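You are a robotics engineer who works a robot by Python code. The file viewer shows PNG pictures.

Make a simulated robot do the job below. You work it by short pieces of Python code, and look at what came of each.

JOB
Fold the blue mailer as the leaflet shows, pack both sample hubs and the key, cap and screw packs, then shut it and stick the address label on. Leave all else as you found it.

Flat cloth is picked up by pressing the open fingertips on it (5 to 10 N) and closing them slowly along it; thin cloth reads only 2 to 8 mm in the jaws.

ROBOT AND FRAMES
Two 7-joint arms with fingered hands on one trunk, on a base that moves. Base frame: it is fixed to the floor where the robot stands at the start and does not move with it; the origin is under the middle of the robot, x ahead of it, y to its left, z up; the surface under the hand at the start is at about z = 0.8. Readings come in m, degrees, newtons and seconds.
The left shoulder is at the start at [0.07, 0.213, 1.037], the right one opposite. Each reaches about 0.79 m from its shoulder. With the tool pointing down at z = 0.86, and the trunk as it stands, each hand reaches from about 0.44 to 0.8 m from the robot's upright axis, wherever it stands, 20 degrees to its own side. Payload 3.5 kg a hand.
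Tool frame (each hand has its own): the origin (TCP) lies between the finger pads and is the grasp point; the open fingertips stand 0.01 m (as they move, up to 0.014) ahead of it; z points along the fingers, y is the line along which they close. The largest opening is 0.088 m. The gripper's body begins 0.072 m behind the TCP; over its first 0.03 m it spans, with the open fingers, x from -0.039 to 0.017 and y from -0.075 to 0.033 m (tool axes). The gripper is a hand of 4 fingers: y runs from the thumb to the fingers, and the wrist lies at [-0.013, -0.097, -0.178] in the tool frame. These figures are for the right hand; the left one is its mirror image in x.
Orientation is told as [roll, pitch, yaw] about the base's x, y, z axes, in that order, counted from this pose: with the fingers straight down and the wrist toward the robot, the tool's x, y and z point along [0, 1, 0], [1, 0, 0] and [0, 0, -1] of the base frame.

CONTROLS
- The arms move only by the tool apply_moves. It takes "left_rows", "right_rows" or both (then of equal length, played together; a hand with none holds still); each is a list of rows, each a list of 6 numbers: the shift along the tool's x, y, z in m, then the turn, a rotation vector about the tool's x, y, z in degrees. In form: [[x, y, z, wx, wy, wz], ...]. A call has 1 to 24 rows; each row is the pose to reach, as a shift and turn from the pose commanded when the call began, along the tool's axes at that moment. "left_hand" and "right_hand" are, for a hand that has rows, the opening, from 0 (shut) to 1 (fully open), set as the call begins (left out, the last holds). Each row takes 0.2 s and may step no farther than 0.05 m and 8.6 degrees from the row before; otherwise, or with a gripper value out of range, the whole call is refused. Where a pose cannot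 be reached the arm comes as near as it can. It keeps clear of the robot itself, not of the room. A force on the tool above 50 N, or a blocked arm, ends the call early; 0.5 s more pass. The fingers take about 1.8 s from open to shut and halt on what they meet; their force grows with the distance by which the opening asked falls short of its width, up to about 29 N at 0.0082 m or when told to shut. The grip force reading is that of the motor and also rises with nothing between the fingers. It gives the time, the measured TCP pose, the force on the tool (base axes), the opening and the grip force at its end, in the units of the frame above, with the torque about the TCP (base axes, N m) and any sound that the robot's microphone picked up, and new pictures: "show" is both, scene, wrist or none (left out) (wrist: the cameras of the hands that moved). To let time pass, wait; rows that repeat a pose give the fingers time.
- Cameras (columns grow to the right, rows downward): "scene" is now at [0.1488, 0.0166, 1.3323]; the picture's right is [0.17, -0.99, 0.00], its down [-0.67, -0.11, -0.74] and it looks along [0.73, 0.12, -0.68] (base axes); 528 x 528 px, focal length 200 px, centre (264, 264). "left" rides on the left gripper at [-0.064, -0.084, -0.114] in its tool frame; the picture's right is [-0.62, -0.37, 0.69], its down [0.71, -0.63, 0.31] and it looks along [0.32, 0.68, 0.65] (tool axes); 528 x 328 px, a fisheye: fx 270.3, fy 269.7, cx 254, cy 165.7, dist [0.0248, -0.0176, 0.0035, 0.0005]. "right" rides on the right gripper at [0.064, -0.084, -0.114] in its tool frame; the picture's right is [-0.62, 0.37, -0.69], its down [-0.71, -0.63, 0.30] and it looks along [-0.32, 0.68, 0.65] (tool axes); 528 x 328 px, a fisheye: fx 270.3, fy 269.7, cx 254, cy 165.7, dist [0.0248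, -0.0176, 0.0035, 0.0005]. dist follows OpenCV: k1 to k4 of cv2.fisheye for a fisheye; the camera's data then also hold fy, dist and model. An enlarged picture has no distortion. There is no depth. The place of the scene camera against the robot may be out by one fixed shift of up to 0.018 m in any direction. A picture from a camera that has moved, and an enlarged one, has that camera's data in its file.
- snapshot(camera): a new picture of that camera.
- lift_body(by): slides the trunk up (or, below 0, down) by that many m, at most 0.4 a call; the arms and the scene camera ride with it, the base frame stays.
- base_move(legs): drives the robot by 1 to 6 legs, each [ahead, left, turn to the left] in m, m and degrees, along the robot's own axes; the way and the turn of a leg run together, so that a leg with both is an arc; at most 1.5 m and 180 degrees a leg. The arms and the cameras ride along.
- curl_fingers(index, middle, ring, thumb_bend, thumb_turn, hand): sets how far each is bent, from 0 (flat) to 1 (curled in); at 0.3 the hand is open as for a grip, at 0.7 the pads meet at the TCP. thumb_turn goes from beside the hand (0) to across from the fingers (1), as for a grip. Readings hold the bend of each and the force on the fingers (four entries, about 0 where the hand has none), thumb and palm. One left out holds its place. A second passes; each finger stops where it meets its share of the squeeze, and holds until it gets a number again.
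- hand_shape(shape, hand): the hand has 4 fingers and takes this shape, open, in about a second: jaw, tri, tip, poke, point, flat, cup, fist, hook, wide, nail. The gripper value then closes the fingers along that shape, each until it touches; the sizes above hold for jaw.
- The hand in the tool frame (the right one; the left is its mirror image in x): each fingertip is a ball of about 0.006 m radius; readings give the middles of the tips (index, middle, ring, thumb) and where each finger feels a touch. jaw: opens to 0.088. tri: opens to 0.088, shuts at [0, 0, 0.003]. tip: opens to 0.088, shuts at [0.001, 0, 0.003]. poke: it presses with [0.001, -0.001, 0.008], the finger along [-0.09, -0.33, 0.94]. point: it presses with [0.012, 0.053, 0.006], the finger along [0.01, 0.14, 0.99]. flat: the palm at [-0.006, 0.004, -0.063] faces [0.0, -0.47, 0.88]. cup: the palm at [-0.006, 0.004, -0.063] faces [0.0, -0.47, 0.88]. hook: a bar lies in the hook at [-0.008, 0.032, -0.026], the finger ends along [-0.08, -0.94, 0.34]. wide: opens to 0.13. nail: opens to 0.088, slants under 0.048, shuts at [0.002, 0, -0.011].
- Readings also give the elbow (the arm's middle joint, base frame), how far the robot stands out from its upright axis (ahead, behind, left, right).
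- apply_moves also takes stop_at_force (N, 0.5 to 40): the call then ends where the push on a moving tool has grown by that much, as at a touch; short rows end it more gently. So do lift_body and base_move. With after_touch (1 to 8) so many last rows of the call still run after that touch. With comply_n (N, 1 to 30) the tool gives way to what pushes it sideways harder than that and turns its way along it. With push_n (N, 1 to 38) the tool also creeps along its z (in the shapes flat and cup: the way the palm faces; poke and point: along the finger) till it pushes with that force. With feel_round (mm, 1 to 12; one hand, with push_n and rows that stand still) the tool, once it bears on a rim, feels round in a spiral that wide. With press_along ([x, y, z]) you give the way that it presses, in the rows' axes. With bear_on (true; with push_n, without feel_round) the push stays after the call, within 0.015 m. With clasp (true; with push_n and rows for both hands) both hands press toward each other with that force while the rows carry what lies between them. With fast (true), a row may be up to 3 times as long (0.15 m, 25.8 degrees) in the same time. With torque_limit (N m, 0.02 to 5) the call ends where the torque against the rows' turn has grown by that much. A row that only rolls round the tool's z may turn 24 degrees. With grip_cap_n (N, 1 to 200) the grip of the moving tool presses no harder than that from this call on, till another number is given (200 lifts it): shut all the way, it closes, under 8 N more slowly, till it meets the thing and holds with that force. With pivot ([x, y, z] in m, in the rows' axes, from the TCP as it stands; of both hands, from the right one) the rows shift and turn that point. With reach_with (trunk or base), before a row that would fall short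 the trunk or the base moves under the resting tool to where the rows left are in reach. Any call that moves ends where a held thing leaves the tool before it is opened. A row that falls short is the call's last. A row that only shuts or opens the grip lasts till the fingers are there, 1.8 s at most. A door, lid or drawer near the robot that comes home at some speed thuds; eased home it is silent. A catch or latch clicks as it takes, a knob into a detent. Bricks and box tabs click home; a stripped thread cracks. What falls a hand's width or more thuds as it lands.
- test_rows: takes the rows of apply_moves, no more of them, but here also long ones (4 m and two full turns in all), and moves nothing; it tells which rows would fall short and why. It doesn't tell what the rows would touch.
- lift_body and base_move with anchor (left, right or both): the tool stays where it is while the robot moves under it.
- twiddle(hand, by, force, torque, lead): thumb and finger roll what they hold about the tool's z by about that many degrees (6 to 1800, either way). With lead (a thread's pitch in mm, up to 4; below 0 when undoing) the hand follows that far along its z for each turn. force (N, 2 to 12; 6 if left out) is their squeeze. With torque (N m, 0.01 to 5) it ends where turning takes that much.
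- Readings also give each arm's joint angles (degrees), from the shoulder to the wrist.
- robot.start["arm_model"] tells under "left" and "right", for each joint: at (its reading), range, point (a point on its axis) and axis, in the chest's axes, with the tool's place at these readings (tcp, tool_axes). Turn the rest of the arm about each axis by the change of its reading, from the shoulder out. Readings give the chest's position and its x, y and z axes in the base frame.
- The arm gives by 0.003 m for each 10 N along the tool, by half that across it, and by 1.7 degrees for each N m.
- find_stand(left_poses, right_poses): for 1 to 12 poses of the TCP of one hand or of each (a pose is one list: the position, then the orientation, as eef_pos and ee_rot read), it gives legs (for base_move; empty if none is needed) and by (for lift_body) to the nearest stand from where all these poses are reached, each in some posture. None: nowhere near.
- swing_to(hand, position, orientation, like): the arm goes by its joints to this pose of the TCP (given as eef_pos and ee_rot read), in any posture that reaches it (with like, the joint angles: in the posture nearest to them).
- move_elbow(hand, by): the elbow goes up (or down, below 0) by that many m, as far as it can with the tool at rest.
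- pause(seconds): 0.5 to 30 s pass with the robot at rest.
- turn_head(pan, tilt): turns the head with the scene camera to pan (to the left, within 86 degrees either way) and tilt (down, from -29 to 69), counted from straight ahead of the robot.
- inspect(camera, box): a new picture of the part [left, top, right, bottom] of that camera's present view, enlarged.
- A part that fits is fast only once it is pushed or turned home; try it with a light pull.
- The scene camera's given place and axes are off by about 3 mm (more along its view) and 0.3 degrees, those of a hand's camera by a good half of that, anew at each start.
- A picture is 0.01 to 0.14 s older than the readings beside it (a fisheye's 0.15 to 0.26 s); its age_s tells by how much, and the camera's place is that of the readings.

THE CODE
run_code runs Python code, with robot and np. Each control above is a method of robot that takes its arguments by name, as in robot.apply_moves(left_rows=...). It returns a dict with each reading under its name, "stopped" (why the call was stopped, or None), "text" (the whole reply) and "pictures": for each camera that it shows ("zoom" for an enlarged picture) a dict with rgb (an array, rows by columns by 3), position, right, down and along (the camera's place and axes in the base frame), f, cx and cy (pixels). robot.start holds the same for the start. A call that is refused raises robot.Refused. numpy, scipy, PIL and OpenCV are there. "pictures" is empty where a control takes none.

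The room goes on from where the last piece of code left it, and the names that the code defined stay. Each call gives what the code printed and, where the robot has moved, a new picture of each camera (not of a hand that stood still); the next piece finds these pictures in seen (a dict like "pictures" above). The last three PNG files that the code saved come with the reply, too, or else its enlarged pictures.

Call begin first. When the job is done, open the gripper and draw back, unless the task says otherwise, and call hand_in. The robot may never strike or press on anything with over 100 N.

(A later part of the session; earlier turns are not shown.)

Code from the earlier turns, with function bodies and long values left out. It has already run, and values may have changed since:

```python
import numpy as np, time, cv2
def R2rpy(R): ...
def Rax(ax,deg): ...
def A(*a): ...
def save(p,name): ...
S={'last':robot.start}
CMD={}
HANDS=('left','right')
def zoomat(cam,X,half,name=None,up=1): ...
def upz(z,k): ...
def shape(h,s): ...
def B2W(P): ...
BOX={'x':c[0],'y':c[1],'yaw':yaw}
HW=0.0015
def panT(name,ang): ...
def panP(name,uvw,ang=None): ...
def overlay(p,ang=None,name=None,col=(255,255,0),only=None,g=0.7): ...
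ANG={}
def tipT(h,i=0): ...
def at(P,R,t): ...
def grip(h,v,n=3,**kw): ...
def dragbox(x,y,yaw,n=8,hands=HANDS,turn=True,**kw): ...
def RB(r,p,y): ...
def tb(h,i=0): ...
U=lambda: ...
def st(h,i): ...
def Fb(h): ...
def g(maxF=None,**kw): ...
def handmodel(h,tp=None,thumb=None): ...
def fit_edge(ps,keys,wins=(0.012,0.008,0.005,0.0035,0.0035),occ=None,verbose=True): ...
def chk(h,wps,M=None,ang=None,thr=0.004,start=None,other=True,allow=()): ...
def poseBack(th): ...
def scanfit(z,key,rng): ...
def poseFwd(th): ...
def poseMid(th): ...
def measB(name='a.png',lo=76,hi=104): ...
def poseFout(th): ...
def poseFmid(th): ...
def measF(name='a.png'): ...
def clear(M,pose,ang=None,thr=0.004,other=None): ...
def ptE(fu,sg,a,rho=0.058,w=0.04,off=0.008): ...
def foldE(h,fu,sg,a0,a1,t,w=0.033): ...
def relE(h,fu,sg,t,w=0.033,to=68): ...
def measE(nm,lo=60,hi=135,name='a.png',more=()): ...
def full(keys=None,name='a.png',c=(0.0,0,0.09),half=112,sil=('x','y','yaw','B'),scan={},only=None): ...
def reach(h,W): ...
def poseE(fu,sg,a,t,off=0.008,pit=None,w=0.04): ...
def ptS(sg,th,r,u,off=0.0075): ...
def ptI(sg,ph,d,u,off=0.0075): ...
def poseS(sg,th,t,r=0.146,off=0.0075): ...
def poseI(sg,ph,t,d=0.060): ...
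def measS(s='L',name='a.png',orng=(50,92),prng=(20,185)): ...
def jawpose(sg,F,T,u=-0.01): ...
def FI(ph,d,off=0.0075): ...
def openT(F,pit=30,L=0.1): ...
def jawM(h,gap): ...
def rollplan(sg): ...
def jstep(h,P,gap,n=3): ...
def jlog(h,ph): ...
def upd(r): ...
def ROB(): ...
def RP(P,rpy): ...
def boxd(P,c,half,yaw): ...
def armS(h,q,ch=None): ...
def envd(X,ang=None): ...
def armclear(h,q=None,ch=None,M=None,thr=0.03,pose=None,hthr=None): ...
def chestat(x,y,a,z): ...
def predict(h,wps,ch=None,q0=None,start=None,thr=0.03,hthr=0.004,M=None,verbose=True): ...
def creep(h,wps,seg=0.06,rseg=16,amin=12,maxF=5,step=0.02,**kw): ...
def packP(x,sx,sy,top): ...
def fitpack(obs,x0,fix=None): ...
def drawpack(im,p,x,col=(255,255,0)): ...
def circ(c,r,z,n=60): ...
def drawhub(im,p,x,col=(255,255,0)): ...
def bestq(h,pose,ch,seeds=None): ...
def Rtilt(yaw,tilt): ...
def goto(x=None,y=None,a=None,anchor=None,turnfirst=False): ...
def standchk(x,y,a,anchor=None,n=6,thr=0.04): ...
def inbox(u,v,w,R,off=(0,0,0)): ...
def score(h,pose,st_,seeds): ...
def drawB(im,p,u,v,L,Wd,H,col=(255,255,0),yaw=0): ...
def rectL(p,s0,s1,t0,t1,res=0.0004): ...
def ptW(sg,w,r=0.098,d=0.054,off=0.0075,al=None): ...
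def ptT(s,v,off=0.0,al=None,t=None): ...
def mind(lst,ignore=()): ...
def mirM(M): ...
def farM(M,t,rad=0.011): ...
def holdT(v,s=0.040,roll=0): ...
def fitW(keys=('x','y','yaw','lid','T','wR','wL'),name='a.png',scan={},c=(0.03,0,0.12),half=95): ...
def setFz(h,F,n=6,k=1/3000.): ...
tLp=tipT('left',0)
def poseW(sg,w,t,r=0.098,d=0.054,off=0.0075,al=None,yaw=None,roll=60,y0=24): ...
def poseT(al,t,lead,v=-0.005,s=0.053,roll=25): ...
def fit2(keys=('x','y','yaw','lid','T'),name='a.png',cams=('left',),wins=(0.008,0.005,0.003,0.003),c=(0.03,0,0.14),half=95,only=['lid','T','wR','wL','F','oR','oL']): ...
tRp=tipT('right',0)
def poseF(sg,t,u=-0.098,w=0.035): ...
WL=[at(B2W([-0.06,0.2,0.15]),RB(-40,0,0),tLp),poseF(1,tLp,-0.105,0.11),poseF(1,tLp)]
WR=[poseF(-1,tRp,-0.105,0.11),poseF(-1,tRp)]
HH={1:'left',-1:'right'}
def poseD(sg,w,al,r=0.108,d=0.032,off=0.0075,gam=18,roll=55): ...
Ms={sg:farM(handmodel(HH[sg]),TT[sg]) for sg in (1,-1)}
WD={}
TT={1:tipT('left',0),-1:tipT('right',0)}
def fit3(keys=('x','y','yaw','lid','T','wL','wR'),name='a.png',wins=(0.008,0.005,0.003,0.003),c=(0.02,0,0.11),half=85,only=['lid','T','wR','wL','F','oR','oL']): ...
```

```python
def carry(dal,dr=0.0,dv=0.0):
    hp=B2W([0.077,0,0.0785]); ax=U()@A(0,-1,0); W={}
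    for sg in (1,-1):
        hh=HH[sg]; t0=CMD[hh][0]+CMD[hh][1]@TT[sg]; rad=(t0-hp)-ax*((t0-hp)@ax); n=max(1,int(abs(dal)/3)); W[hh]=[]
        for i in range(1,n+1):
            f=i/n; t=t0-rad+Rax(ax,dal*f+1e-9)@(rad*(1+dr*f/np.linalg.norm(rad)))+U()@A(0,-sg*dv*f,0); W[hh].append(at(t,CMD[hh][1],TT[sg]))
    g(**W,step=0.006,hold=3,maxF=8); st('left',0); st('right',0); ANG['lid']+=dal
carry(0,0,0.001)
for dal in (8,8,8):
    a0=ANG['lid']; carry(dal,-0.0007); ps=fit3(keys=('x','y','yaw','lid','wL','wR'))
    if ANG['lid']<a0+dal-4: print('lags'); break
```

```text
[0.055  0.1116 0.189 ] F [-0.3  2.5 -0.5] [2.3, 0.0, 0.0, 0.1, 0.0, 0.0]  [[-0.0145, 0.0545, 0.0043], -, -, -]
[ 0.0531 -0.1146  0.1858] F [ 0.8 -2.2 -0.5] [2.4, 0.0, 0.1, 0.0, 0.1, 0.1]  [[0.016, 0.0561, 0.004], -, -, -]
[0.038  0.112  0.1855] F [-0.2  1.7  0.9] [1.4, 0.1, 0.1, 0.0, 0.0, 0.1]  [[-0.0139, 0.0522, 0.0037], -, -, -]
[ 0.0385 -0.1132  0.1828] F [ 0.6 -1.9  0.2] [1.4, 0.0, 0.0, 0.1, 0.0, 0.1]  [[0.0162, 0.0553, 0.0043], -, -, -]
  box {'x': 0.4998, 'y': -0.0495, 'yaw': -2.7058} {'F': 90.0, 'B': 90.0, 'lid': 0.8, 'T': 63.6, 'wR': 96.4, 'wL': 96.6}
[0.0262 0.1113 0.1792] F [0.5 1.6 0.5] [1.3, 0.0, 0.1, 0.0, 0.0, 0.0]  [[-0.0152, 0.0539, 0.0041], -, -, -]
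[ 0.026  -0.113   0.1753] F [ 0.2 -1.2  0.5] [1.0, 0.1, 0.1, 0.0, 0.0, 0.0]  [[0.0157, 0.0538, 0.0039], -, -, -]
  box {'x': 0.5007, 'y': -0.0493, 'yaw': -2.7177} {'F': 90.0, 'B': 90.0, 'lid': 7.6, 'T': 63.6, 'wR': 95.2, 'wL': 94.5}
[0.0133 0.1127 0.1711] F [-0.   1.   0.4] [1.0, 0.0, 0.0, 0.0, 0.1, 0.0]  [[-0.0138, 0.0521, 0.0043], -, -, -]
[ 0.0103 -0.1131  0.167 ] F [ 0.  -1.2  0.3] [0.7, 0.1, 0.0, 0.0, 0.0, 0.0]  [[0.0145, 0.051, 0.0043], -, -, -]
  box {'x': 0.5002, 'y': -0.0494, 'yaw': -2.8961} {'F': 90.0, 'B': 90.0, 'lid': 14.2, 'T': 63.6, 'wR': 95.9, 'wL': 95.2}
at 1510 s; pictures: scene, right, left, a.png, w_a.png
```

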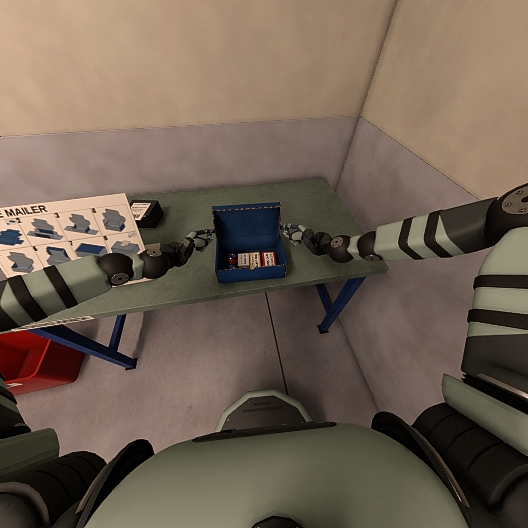

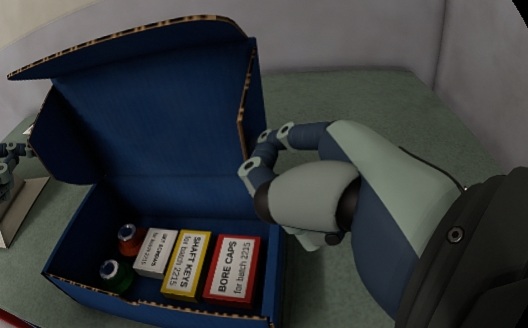

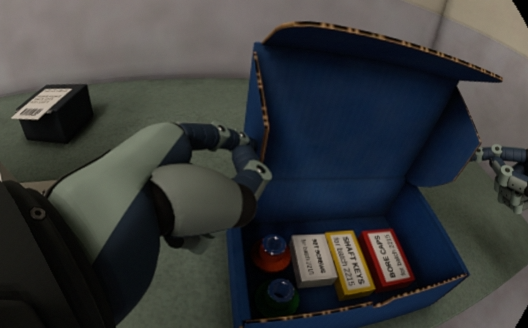

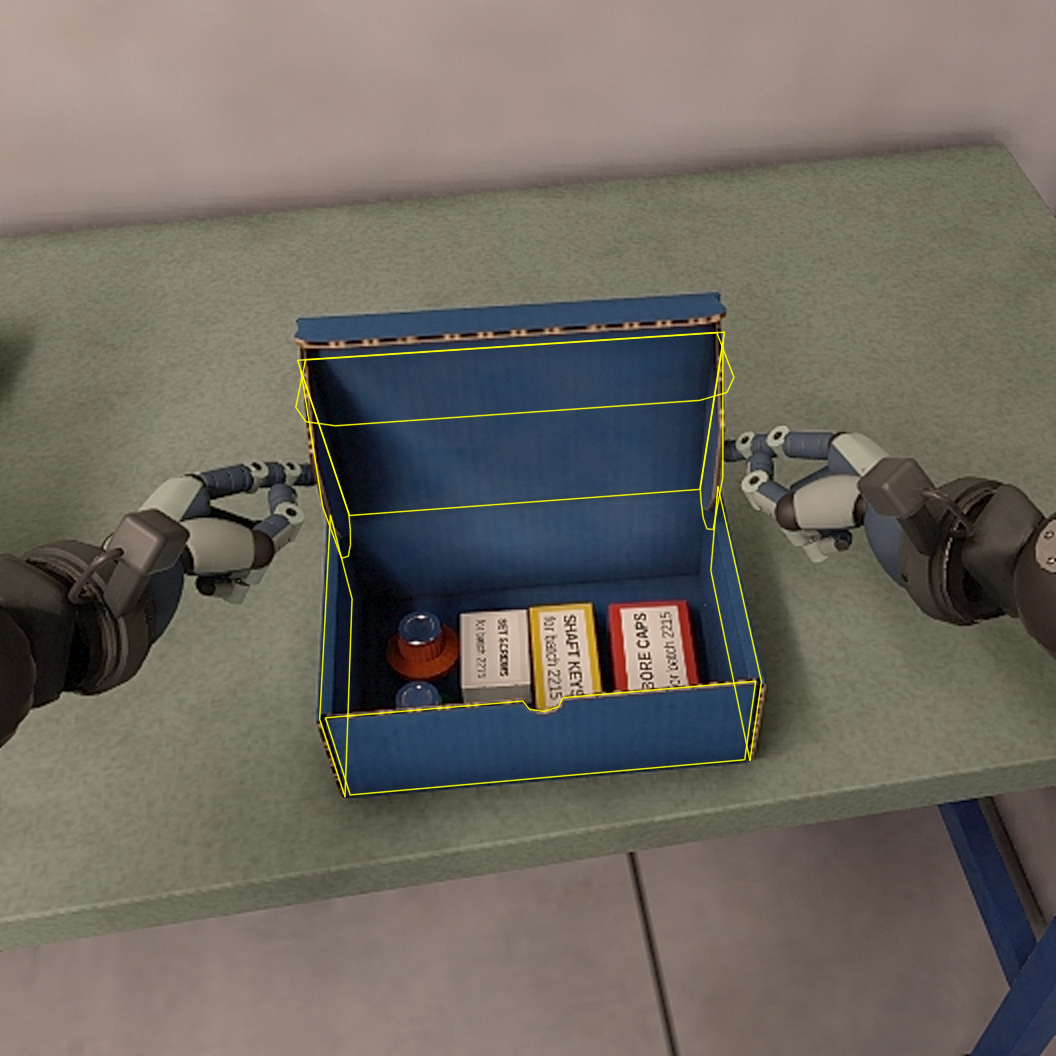

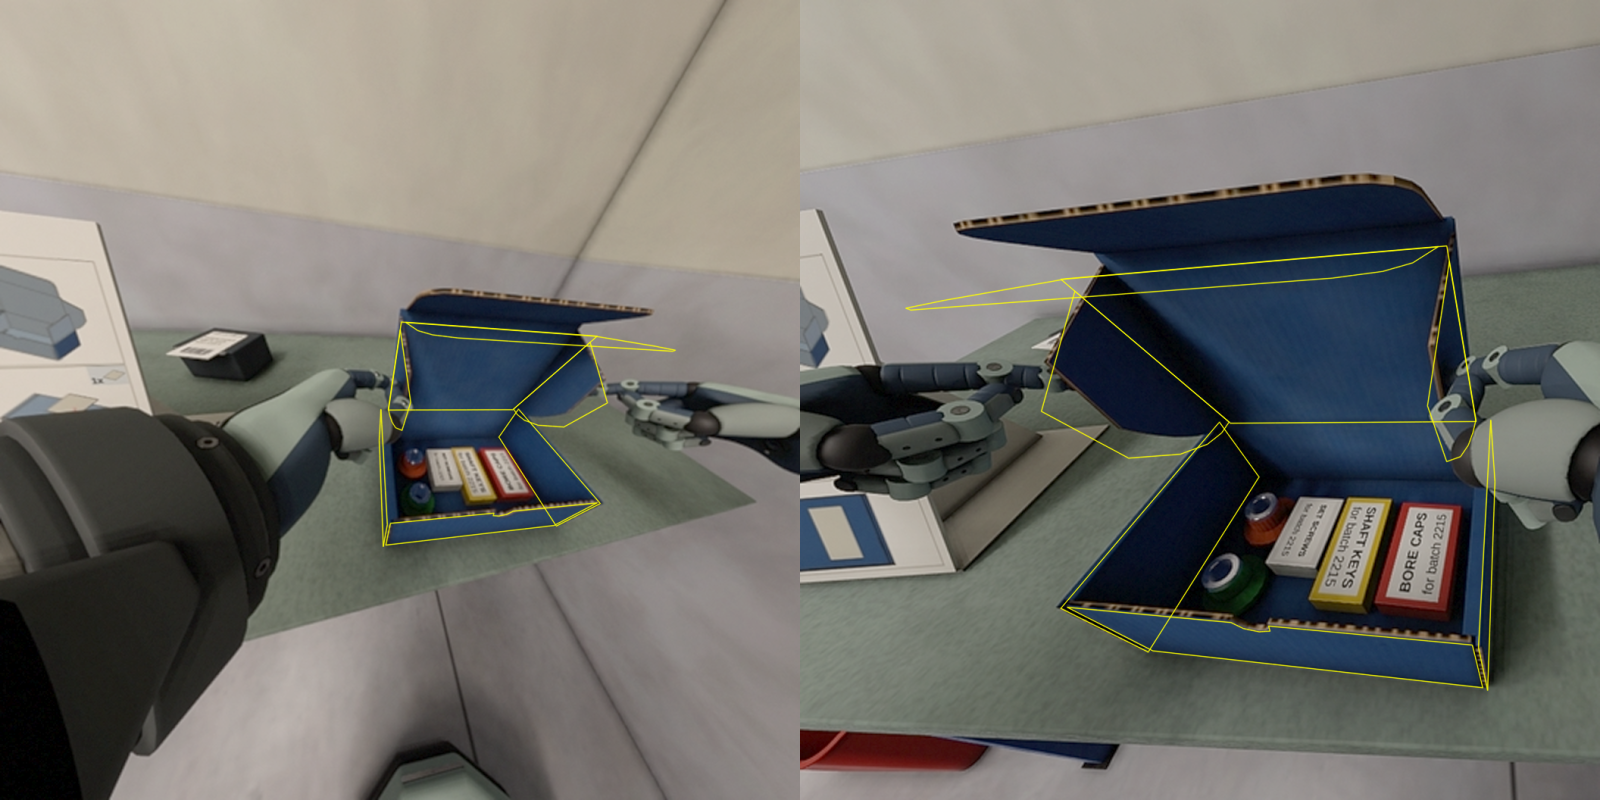

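```python
ANG.update(lid=1.5); ps=fit3(keys=('x','y','yaw','lid','wL','wR'),name=None)
carry(-8); carry(-6); ANG['lid']=-4
g(left=[(CMD['left'][0]+U()@A(0.008,0.03,0),None),(CMD['left'][0]+U()@A(0.008,0.065,0),RB(-55,0,-5))],right=[(CMD['right'][0]+U()@A(0.008,-0.03,0),None),(CMD['right'][0]+U()@A(0.008,-0.065,0),RB(55,0,5))],step=0.006,maxF=5)
ANG.update(wL=67,wR=67,lid=-5); ps=fit3(wins=(0.014,0.008,0.005,0.003))
for hh in HANDS: shape(hh,'tip'); grip(hh,0.55,3); print(S['last'][hh+'_fingertips'],S['last'][hh+'_finger_gap'])
```

```text
box {'x': 0.5, 'y': -0.0498, 'yaw': -2.9914} {'F': 90.0, 'B': 90.0, 'lid': 2.8, 'T': 63.6, 'wR': 94.5, 'wL': 93.0}
[0.0241 0.1137 0.1771] F [-0.1  0.8 -0.6] [1.0, 0.1, 0.0, 0.0, 0.0, 0.0]  [[-0.0139, 0.0523, 0.0038], -, -, -]
[ 0.0258 -0.112   0.1741] F [ 0.  -0.9 -0.4] [1.1, 0.1, 0.0, 0.0, 0.1, 0.0]  [[0.015, 0.0545, 0.0044], -, -, -]
[0.034  0.1125 0.1836] F [ 0.1  1.1 -0.6] [1.2, 0.0, 0.0, 0.1, 0.1, 0.1]  [[-0.0148, 0.053, 0.0042], -, -, -]
[ 0.037  -0.1111  0.1771] F [-0.1 -0.9 -0.2] [0.8, 0.0, 0.0, 0.1, 0.1, 0.0]  [[0.0138, 0.0527, 0.0036], -, -, -]
  box {'x': 0.5009, 'y': -0.05, 'yaw': -3.5213} {'F': 90.0, 'B': 90.0, 'lid': -5.8, 'T': 61.8, 'wR': 71.9, 'wL': 70.1}
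[[0.0005, 0.0296, 0.0027], [0.0071, -0.0034, -0.0395], [0.0205, -0.0051, -0.0462], [0.0001, -0.0309, 0.0022]] 0.0488
[[0.0001, 0.0305, 0.0025], [-0.0086, -0.0031, -0.0399], [-0.0213, -0.0061, -0.0466], [0.0004, -0.0305, 0.0029]] 0.0482
at 1523 s; pictures: scene, right, left, a.png, w_a.png
```

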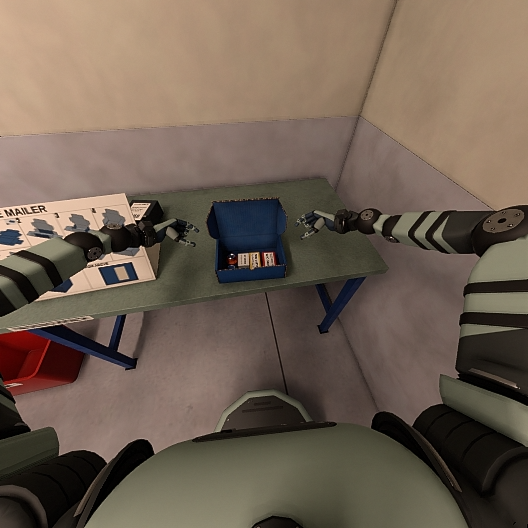

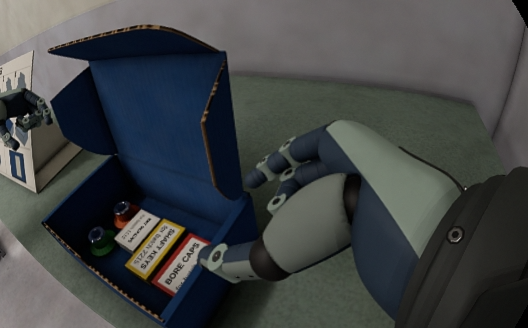

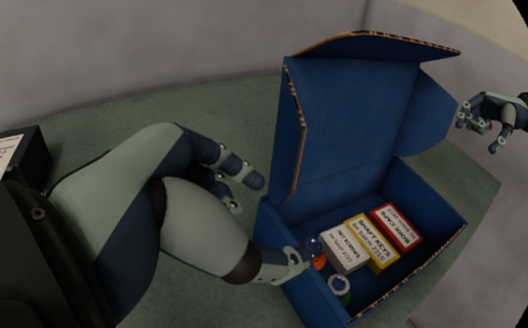

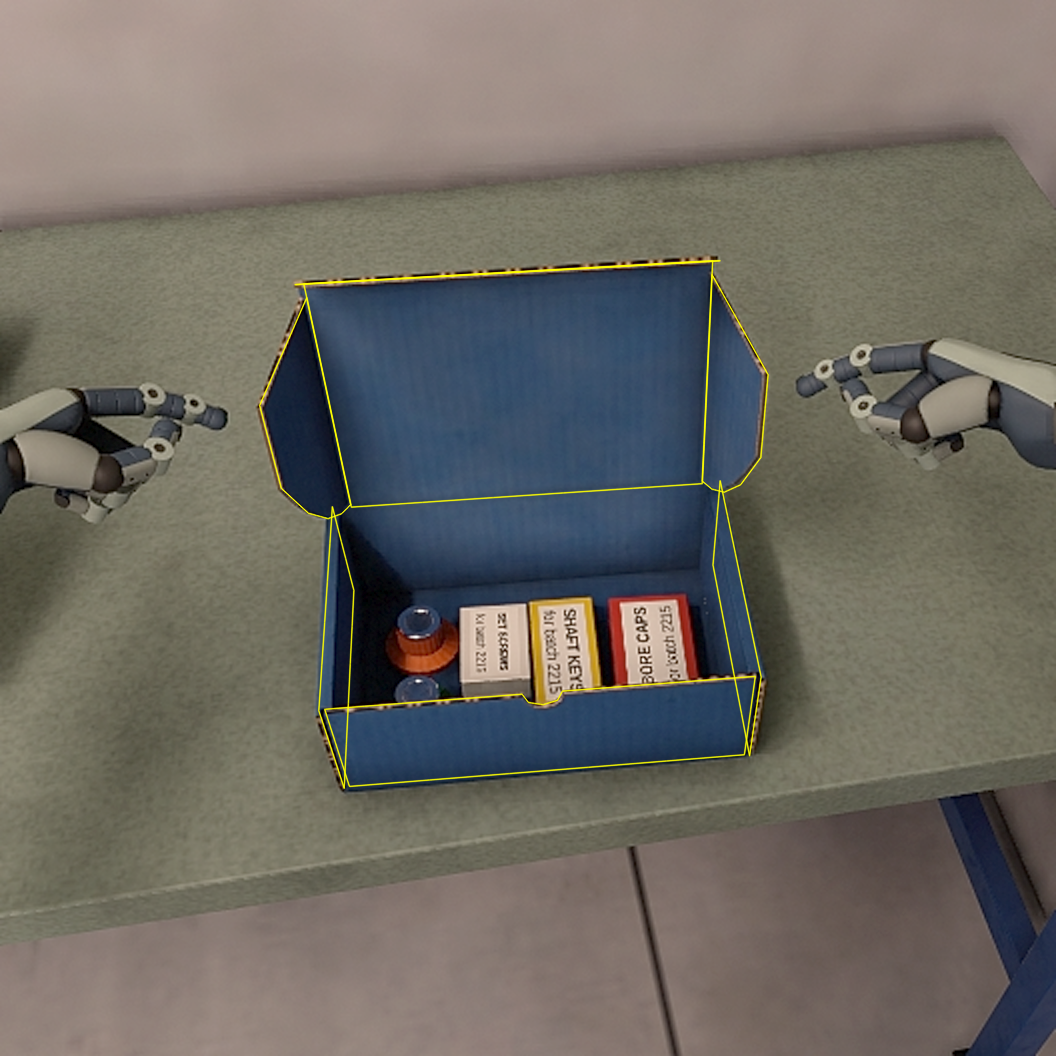

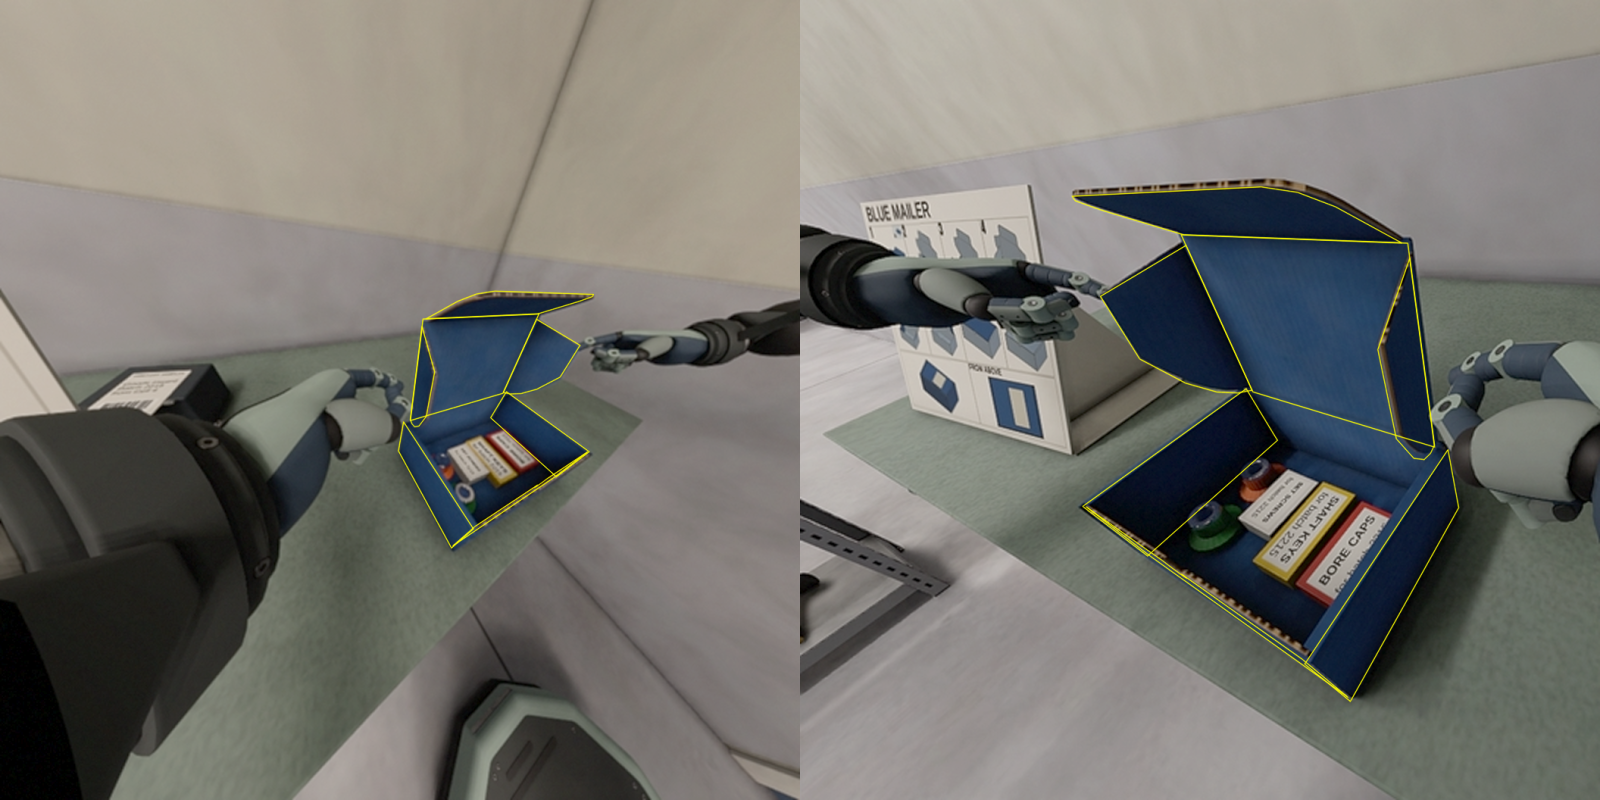

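```python
for hh in HANDS: grip(hh,0.45,3)
TH={sg:tipT(HH[sg],3) for sg in (1,-1)}; TI={sg:tipT(HH[sg],0) for sg in (1,-1)}; print(TH,TI)
def poseC(sg,al,w=95,r=0.108,d=0.038,out=0.0,back=0.0,roll=45,turn=1.0):
    a=dict(ANG,lid=al); Rl,tl=panT('lid',a); er=U()@Rl@A(1,0,0); en=U()@Rl@A(0,0,-1); ein=U()@A(0,-sg,0)
    T=ptW(sg,w,r,d,0.0075,al); L=np.linalg.norm(TI[sg]-TH[sg]); du=0.0075-(T-panP('lid',(0.154+r,0,HW),a))@en
    psi=np.arccos(min(1,du/L)); y=np.cos(psi)*en+np.sin(psi)*ein; z0=np.cos(psi)*ein-np.sin(psi)*en
    rr=np.radians(roll); zz=np.sin(rr)*z0-np.cos(rr)*er; R=np.c_[np.cross(y,zz),y,zz]
    return at(T-ein*out+en*back,R,TH[sg])
def farM2(M,ts,rad=0.011): return {k:(v[np.min([np.linalg.norm(v[:,:3]-t,axis=1) for t in ts],0)>rad] if k in('index','thumb') else v) for k,v in M.items()}
Ms={sg:farM2(handmodel(HH[sg]),(TH[sg],TI[sg])) for sg in (1,-1)}
for al,roll in ((-6,40),(15,45),(35,50),(55,55)):
    print(al,R2rpy(poseC(-1,al,roll=roll)[1]).round(),[clear(Ms[sg],poseC(sg,al,roll=roll),dict(ANG,wL=95,wR=95,lid=al),0.012) for sg in (1,-1)])
WC={}
for sg in (1,-1):
    hh=HH[sg]; WC[sg]=[poseC(sg,-6,out=0.05,back=-0.01,roll=35),poseC(sg,-6,out=0.04,back=0.006,roll=35),poseC(sg,-6,out=0.02,back=0.006,roll=38)]
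    W=WC[sg]+[poseC(sg,al,roll=roll) for al,roll in ((-6,40),(15,45),(35,50),(55,55))]
    print(chk(hh,WC[sg],thr=0.006),reach(hh,W)); predict(hh,W,hthr=-1,thr=0.04)
```

```text
{1: array([ 0.0002, -0.0266,  0.0016]), -1: array([ 0.0005, -0.0272,  0.0021])} {1: array([0.0005, 0.0245, 0.0034]), -1: array([-0.0008,  0.0254,  0.0034])}
-6 [43.  5. 26.] [['index-lid 7', 'middle-lid 4', 'middle-wL 3', 'thumb-wL 10'], ['index-lid 8', 'middle-lid 4', 'middle-wR 3', 'thumb-wR 10']]
15 [ 38. -13.  26.] [['index-lid 8', 'middle-lid 5', 'middle-wL 5', 'thumb-wL 11'], ['index-lid 8', 'middle-lid 5', 'middle-wR 5', 'thumb-wR 11']]
35 [ 31. -30.  31.] [['index-lid 8', 'middle-lid 7', 'middle-wL 6', 'thumb-wL 12'], ['index-lid 8', 'middle-lid 6', 'middle-wR 6', 'thumb-wR 12']]
55 [ 20. -46.  41.] [['index-lid 8', 'middle-lid 8', 'middle-wL 7'], ['index-lid 9', 'middle-lid 7', 'middle-wR 7']]
left hand would fall short: row 1, 2, 3, 4 (row 1: the arm is stretched; short by 0.005 m and 2.0 degrees; another posture of the arm reaches the last pose; with reach_with the robot looks for a place from which the rows are in reach)
{'index-lid': (6, 1.0), 'thumb-wL': (3, 1.0)} False
pred left {} ikerr 0.0505 q [ 75  15 -39   5 -81  45   5]
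right hand would fall short: row 1, 2, 3, 4, 5 (row 1: the arm is stretched; short by 0.013 m and 5.0 degrees; another posture of the arm reaches the last pose; with reach_with the robot looks for a place from which the rows are in reach)
{'thumb-wR': (5, 1.0)} False
pred right {} ikerr 0.0448 q [ 77  13 -35   5 -81  37   4]
at 1525 s; pictures: scene, right, left
```

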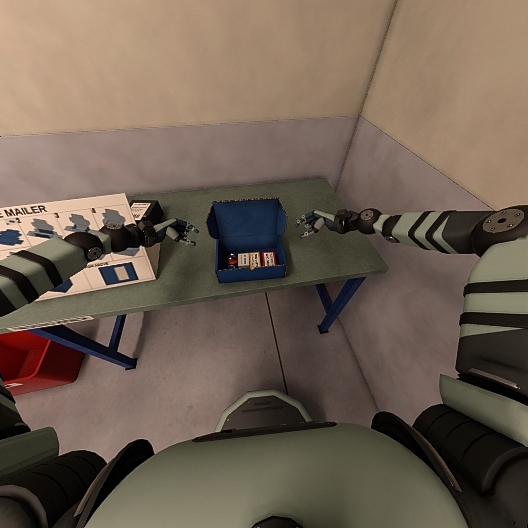

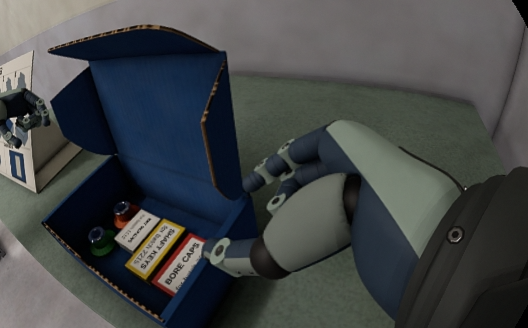

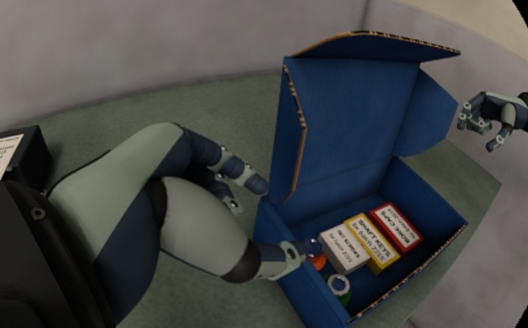

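```python
if not standchk(-0.045,-0.012,-2.5,'both',thr=0.005): goto(-0.045,-0.012,-2.5,'both')
z=fitW(name=None); print(armclear('right',thr=0.06),armclear('left',thr=0.06))
for sg in (1,-1):
    hh=HH[sg]; WC[sg]=[poseC(sg,-6,out=0.05,back=-0.01,roll=35),poseC(sg,-6,out=0.04,back=0.006,roll=35),poseC(sg,-6,out=0.02,back=0.006,roll=38)]
    W=WC[sg]+[poseC(sg,al,roll=roll) for al,roll in ((-6,40),(15,45),(35,50),(55,55))]
    print(chk(hh,WC[sg],thr=0.006),reach(hh,W)); predict(hh,W,hthr=-1,thr=0.05)
```

```text
standchk {}
base [-0.0445, -0.0123, -2.6] None
  box {'x': 0.4992, 'y': -0.0493, 'yaw': -2.9546} {'lid': -7.0, 'T': 63.6, 'wR': 72.1, 'wL': 72.8}
{'hand-box': 30} {'hand-box': 28}
{'index-lid': (4, 1.0), 'index-wL': (5, 1.0), 'thumb-wL': (5, 1.0)} True
pred left {} ikerr 0.0000 q [ 86  55  55 101 -32 -14 -85]
{'index-lid': (4, 1.0), 'index-wR': (5, 1.0), 'thumb-wR': (4, 1.0)} True
pred right {} ikerr 0.0000 q [107  38  12  97 -63  -6 -70]
at 1528 s; pictures: scene, 1566_zoom.png
```

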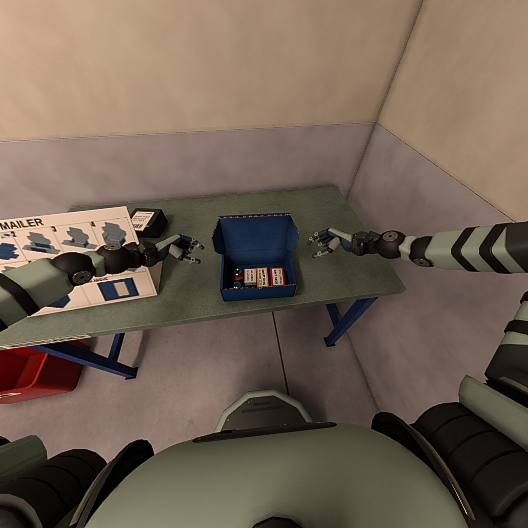

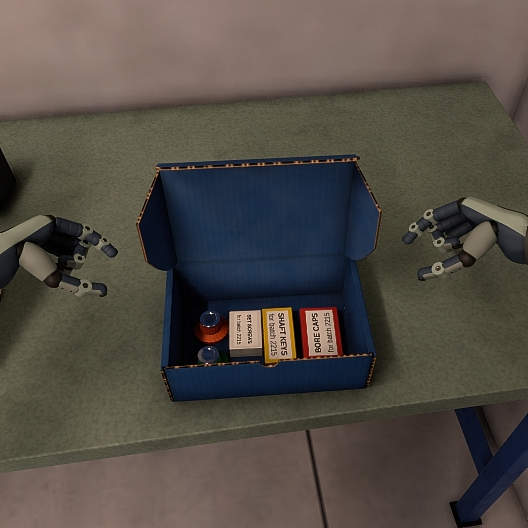

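```python
for sg in (1,-1):
    WC[sg]=[poseC(sg,-7,out=0.05,back=-0.01,roll=35),poseC(sg,-7,out=0.04,back=0.008,roll=35),poseC(sg,-7,out=0.02,back=0.008,roll=38)]
    creep(HH[sg],WC[sg][:2],amin=20)
g(left=[WC[1][2]],right=[WC[-1][2]],step=0.008,hold=2,maxF=4)
g(left=[poseC(1,-7,out=0.006,back=0.004,roll=40),poseC(1,-5,w=94,roll=40)],right=[poseC(-1,-7,out=0.006,back=0.004,roll=40),poseC(-1,-5,w=94,roll=40)],step=0.004,hold=3,maxF=7)
def stC():
    for hh in HANDS: print('  ',hh[0],'I',tb(hh,0).round(4),'T',tb(hh,3).round(4),'F',Fb(hh).round(1),S['last'][hh+'_finger forces'])
stC(); ANG.update(lid=-5,wL=93,wR=93); ps=fit3()
```

```text
left at [0.5909, 0.0886, 0.9867] [-38.3, 6.4, -29.0] q [108  29  54  57  20 -49 -38] {'hand-box': 19}
right at [0.5756, -0.194, 0.9888] [38.3, 5.9, 26.3] q [112  23  21  52 -32 -52  -2] {'hand-box': 16}
   l I [0.0947 0.0912 0.1841] T [0.0489 0.1146 0.1883] F [-0.1  1.9 -0.6] [0.1, 0.0, 0.0, 0.1, 1.7, 0.0]
   r I [ 0.0935 -0.0873  0.1834] T [ 0.05   -0.1128  0.1876] F [ 0.5 -1.8 -0.6] [0.0, 0.1, 0.0, 0.0, 1.9, 0.0]
  box {'x': 0.4999, 'y': -0.0494, 'yaw': -2.7319} {'F': 90.0, 'B': 90.0, 'lid': -2.2, 'T': 62.2, 'wR': 98.1, 'wL': 92.8}
at 1539 s; pictures: scene, right, left, a.png, w_a.png
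```

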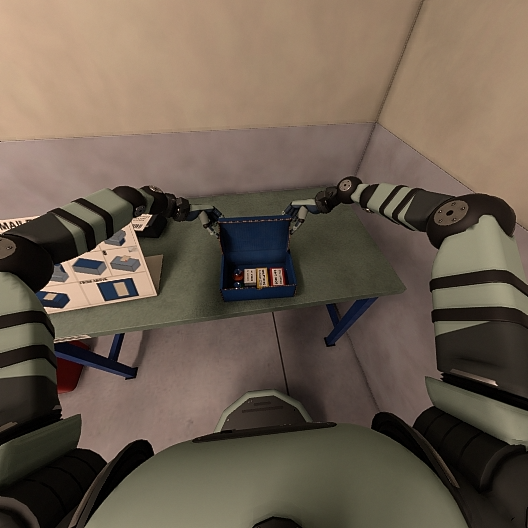

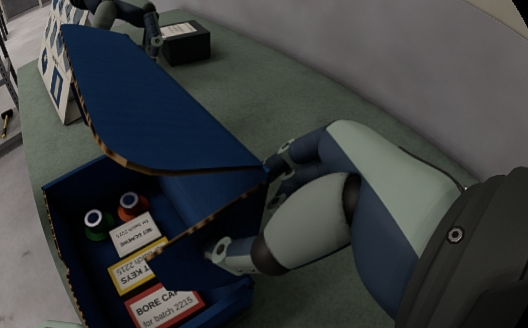

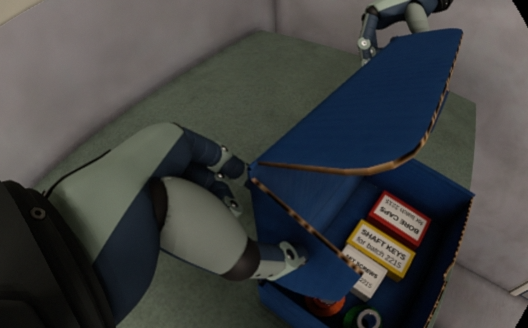

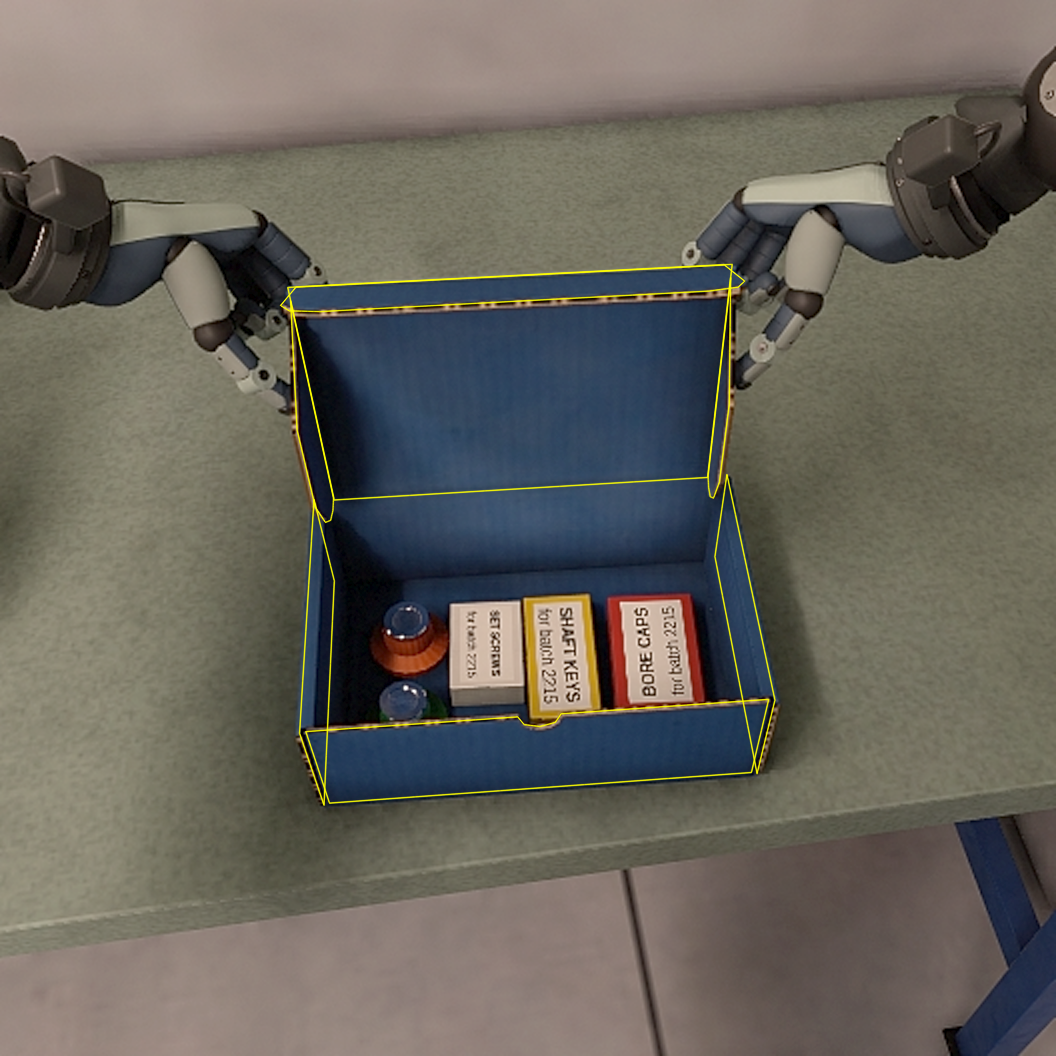

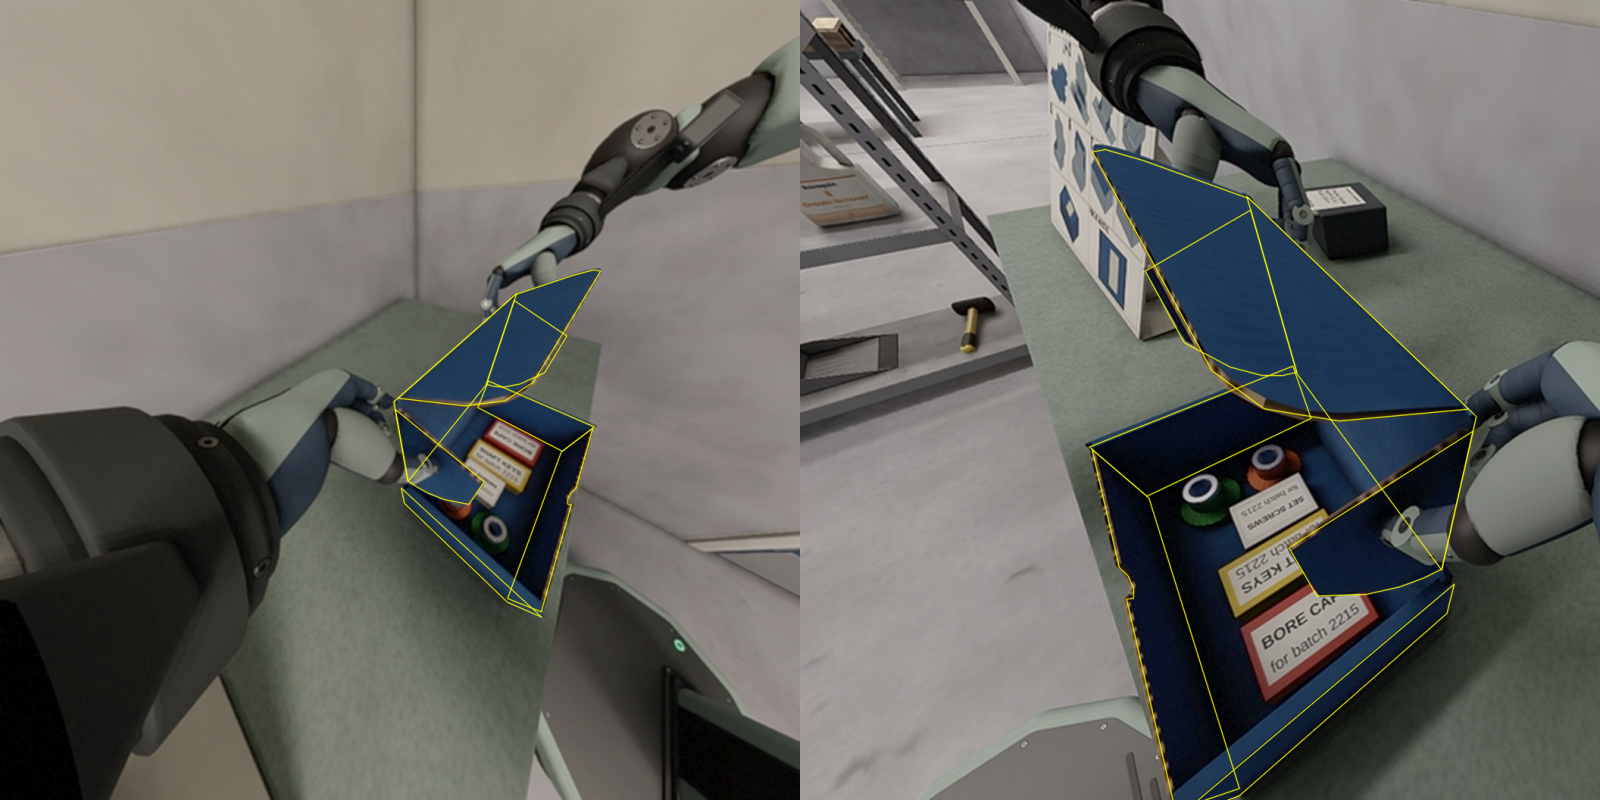

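```python
def sweep(al,r,roll):
    g(left=[poseC(1,al,w=95,r=r,roll=roll)],right=[poseC(-1,al,w=92.5,r=r,roll=roll)],step=0.005,rstep=3,hold=3,maxF=8); print(al); stC(); ANG['lid']=al
for al,r_,roll in ((5,0.107,42),(14,0.106,45),(23,0.105,47)):
    b0=dict(BOX); sweep(al,r_,roll); ps=fit3(keys=('x','y','yaw','lid','wL','wR'),wins=(0.012,0.008,0.005,0.003))
    if abs(BOX['x']-b0['x'])>0.008 or max(np.linalg.norm(Fb(hh)) for hh in HANDS)>5: print('check'); break
```

```text
5
   l I [0.0759 0.0914 0.1837] T [0.0301 0.1141 0.1802] F [0.6 1.7 0.2] [0.0, 0.0, 0.0, 0.0, 1.4, 0.0]
   r I [ 0.0738 -0.0881  0.1866] T [ 0.0273 -0.1131  0.184 ] F [ 0.2 -1.6  0.7] [0.0, 0.0, 0.1, 0.0, 1.3, 0.1]
  box {'x': 0.499, 'y': -0.0493, 'yaw': -2.8} {'F': 90.0, 'B': 90.0, 'lid': 5.8, 'T': 62.2, 'wR': 97.5, 'wL': 93.7}
14
   l I [0.0609 0.0908 0.1824] T [0.0147 0.1136 0.171 ] F [0.6 1.3 0.6] [0.0, 0.1, 0.1, 0.0, 1.4, 0.1]
   r I [ 0.0584 -0.0869  0.1828] T [ 0.0144 -0.1135  0.1735] F [ 0.7 -1.3  0.8] [0.4, 0.0, 0.0, 0.0, 1.2, 0.0]
  box {'x': 0.4987, 'y': -0.0496, 'yaw': -3.0655} {'F': 90.0, 'B': 90.0, 'lid': 11.5, 'T': 62.2, 'wR': 96.6, 'wL': 92.0}
23
   l I [0.044  0.0903 0.1772] T [0.0002 0.1133 0.1587] F [1.1 1.2 0.8] [1.0, 0.0, 0.1, 0.0, 1.4, 0.0]
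   r I [ 0.0426 -0.087   0.1775] T [ 0.0004 -0.1134  0.1617] F [ 0.2 -1.2  1.1] [1.0, 0.1, 0.0, 0.0, 1.2, 0.0]
  box {'x': 0.4976, 'y': -0.0504, 'yaw': -2.8797} {'F': 90.0, 'B': 90.0, 'lid': 20.0, 'T': 62.2, 'wR': 95.5, 'wL': 91.8}
at 1544 s; pictures: scene, right, left, a.png, w_a.png
```

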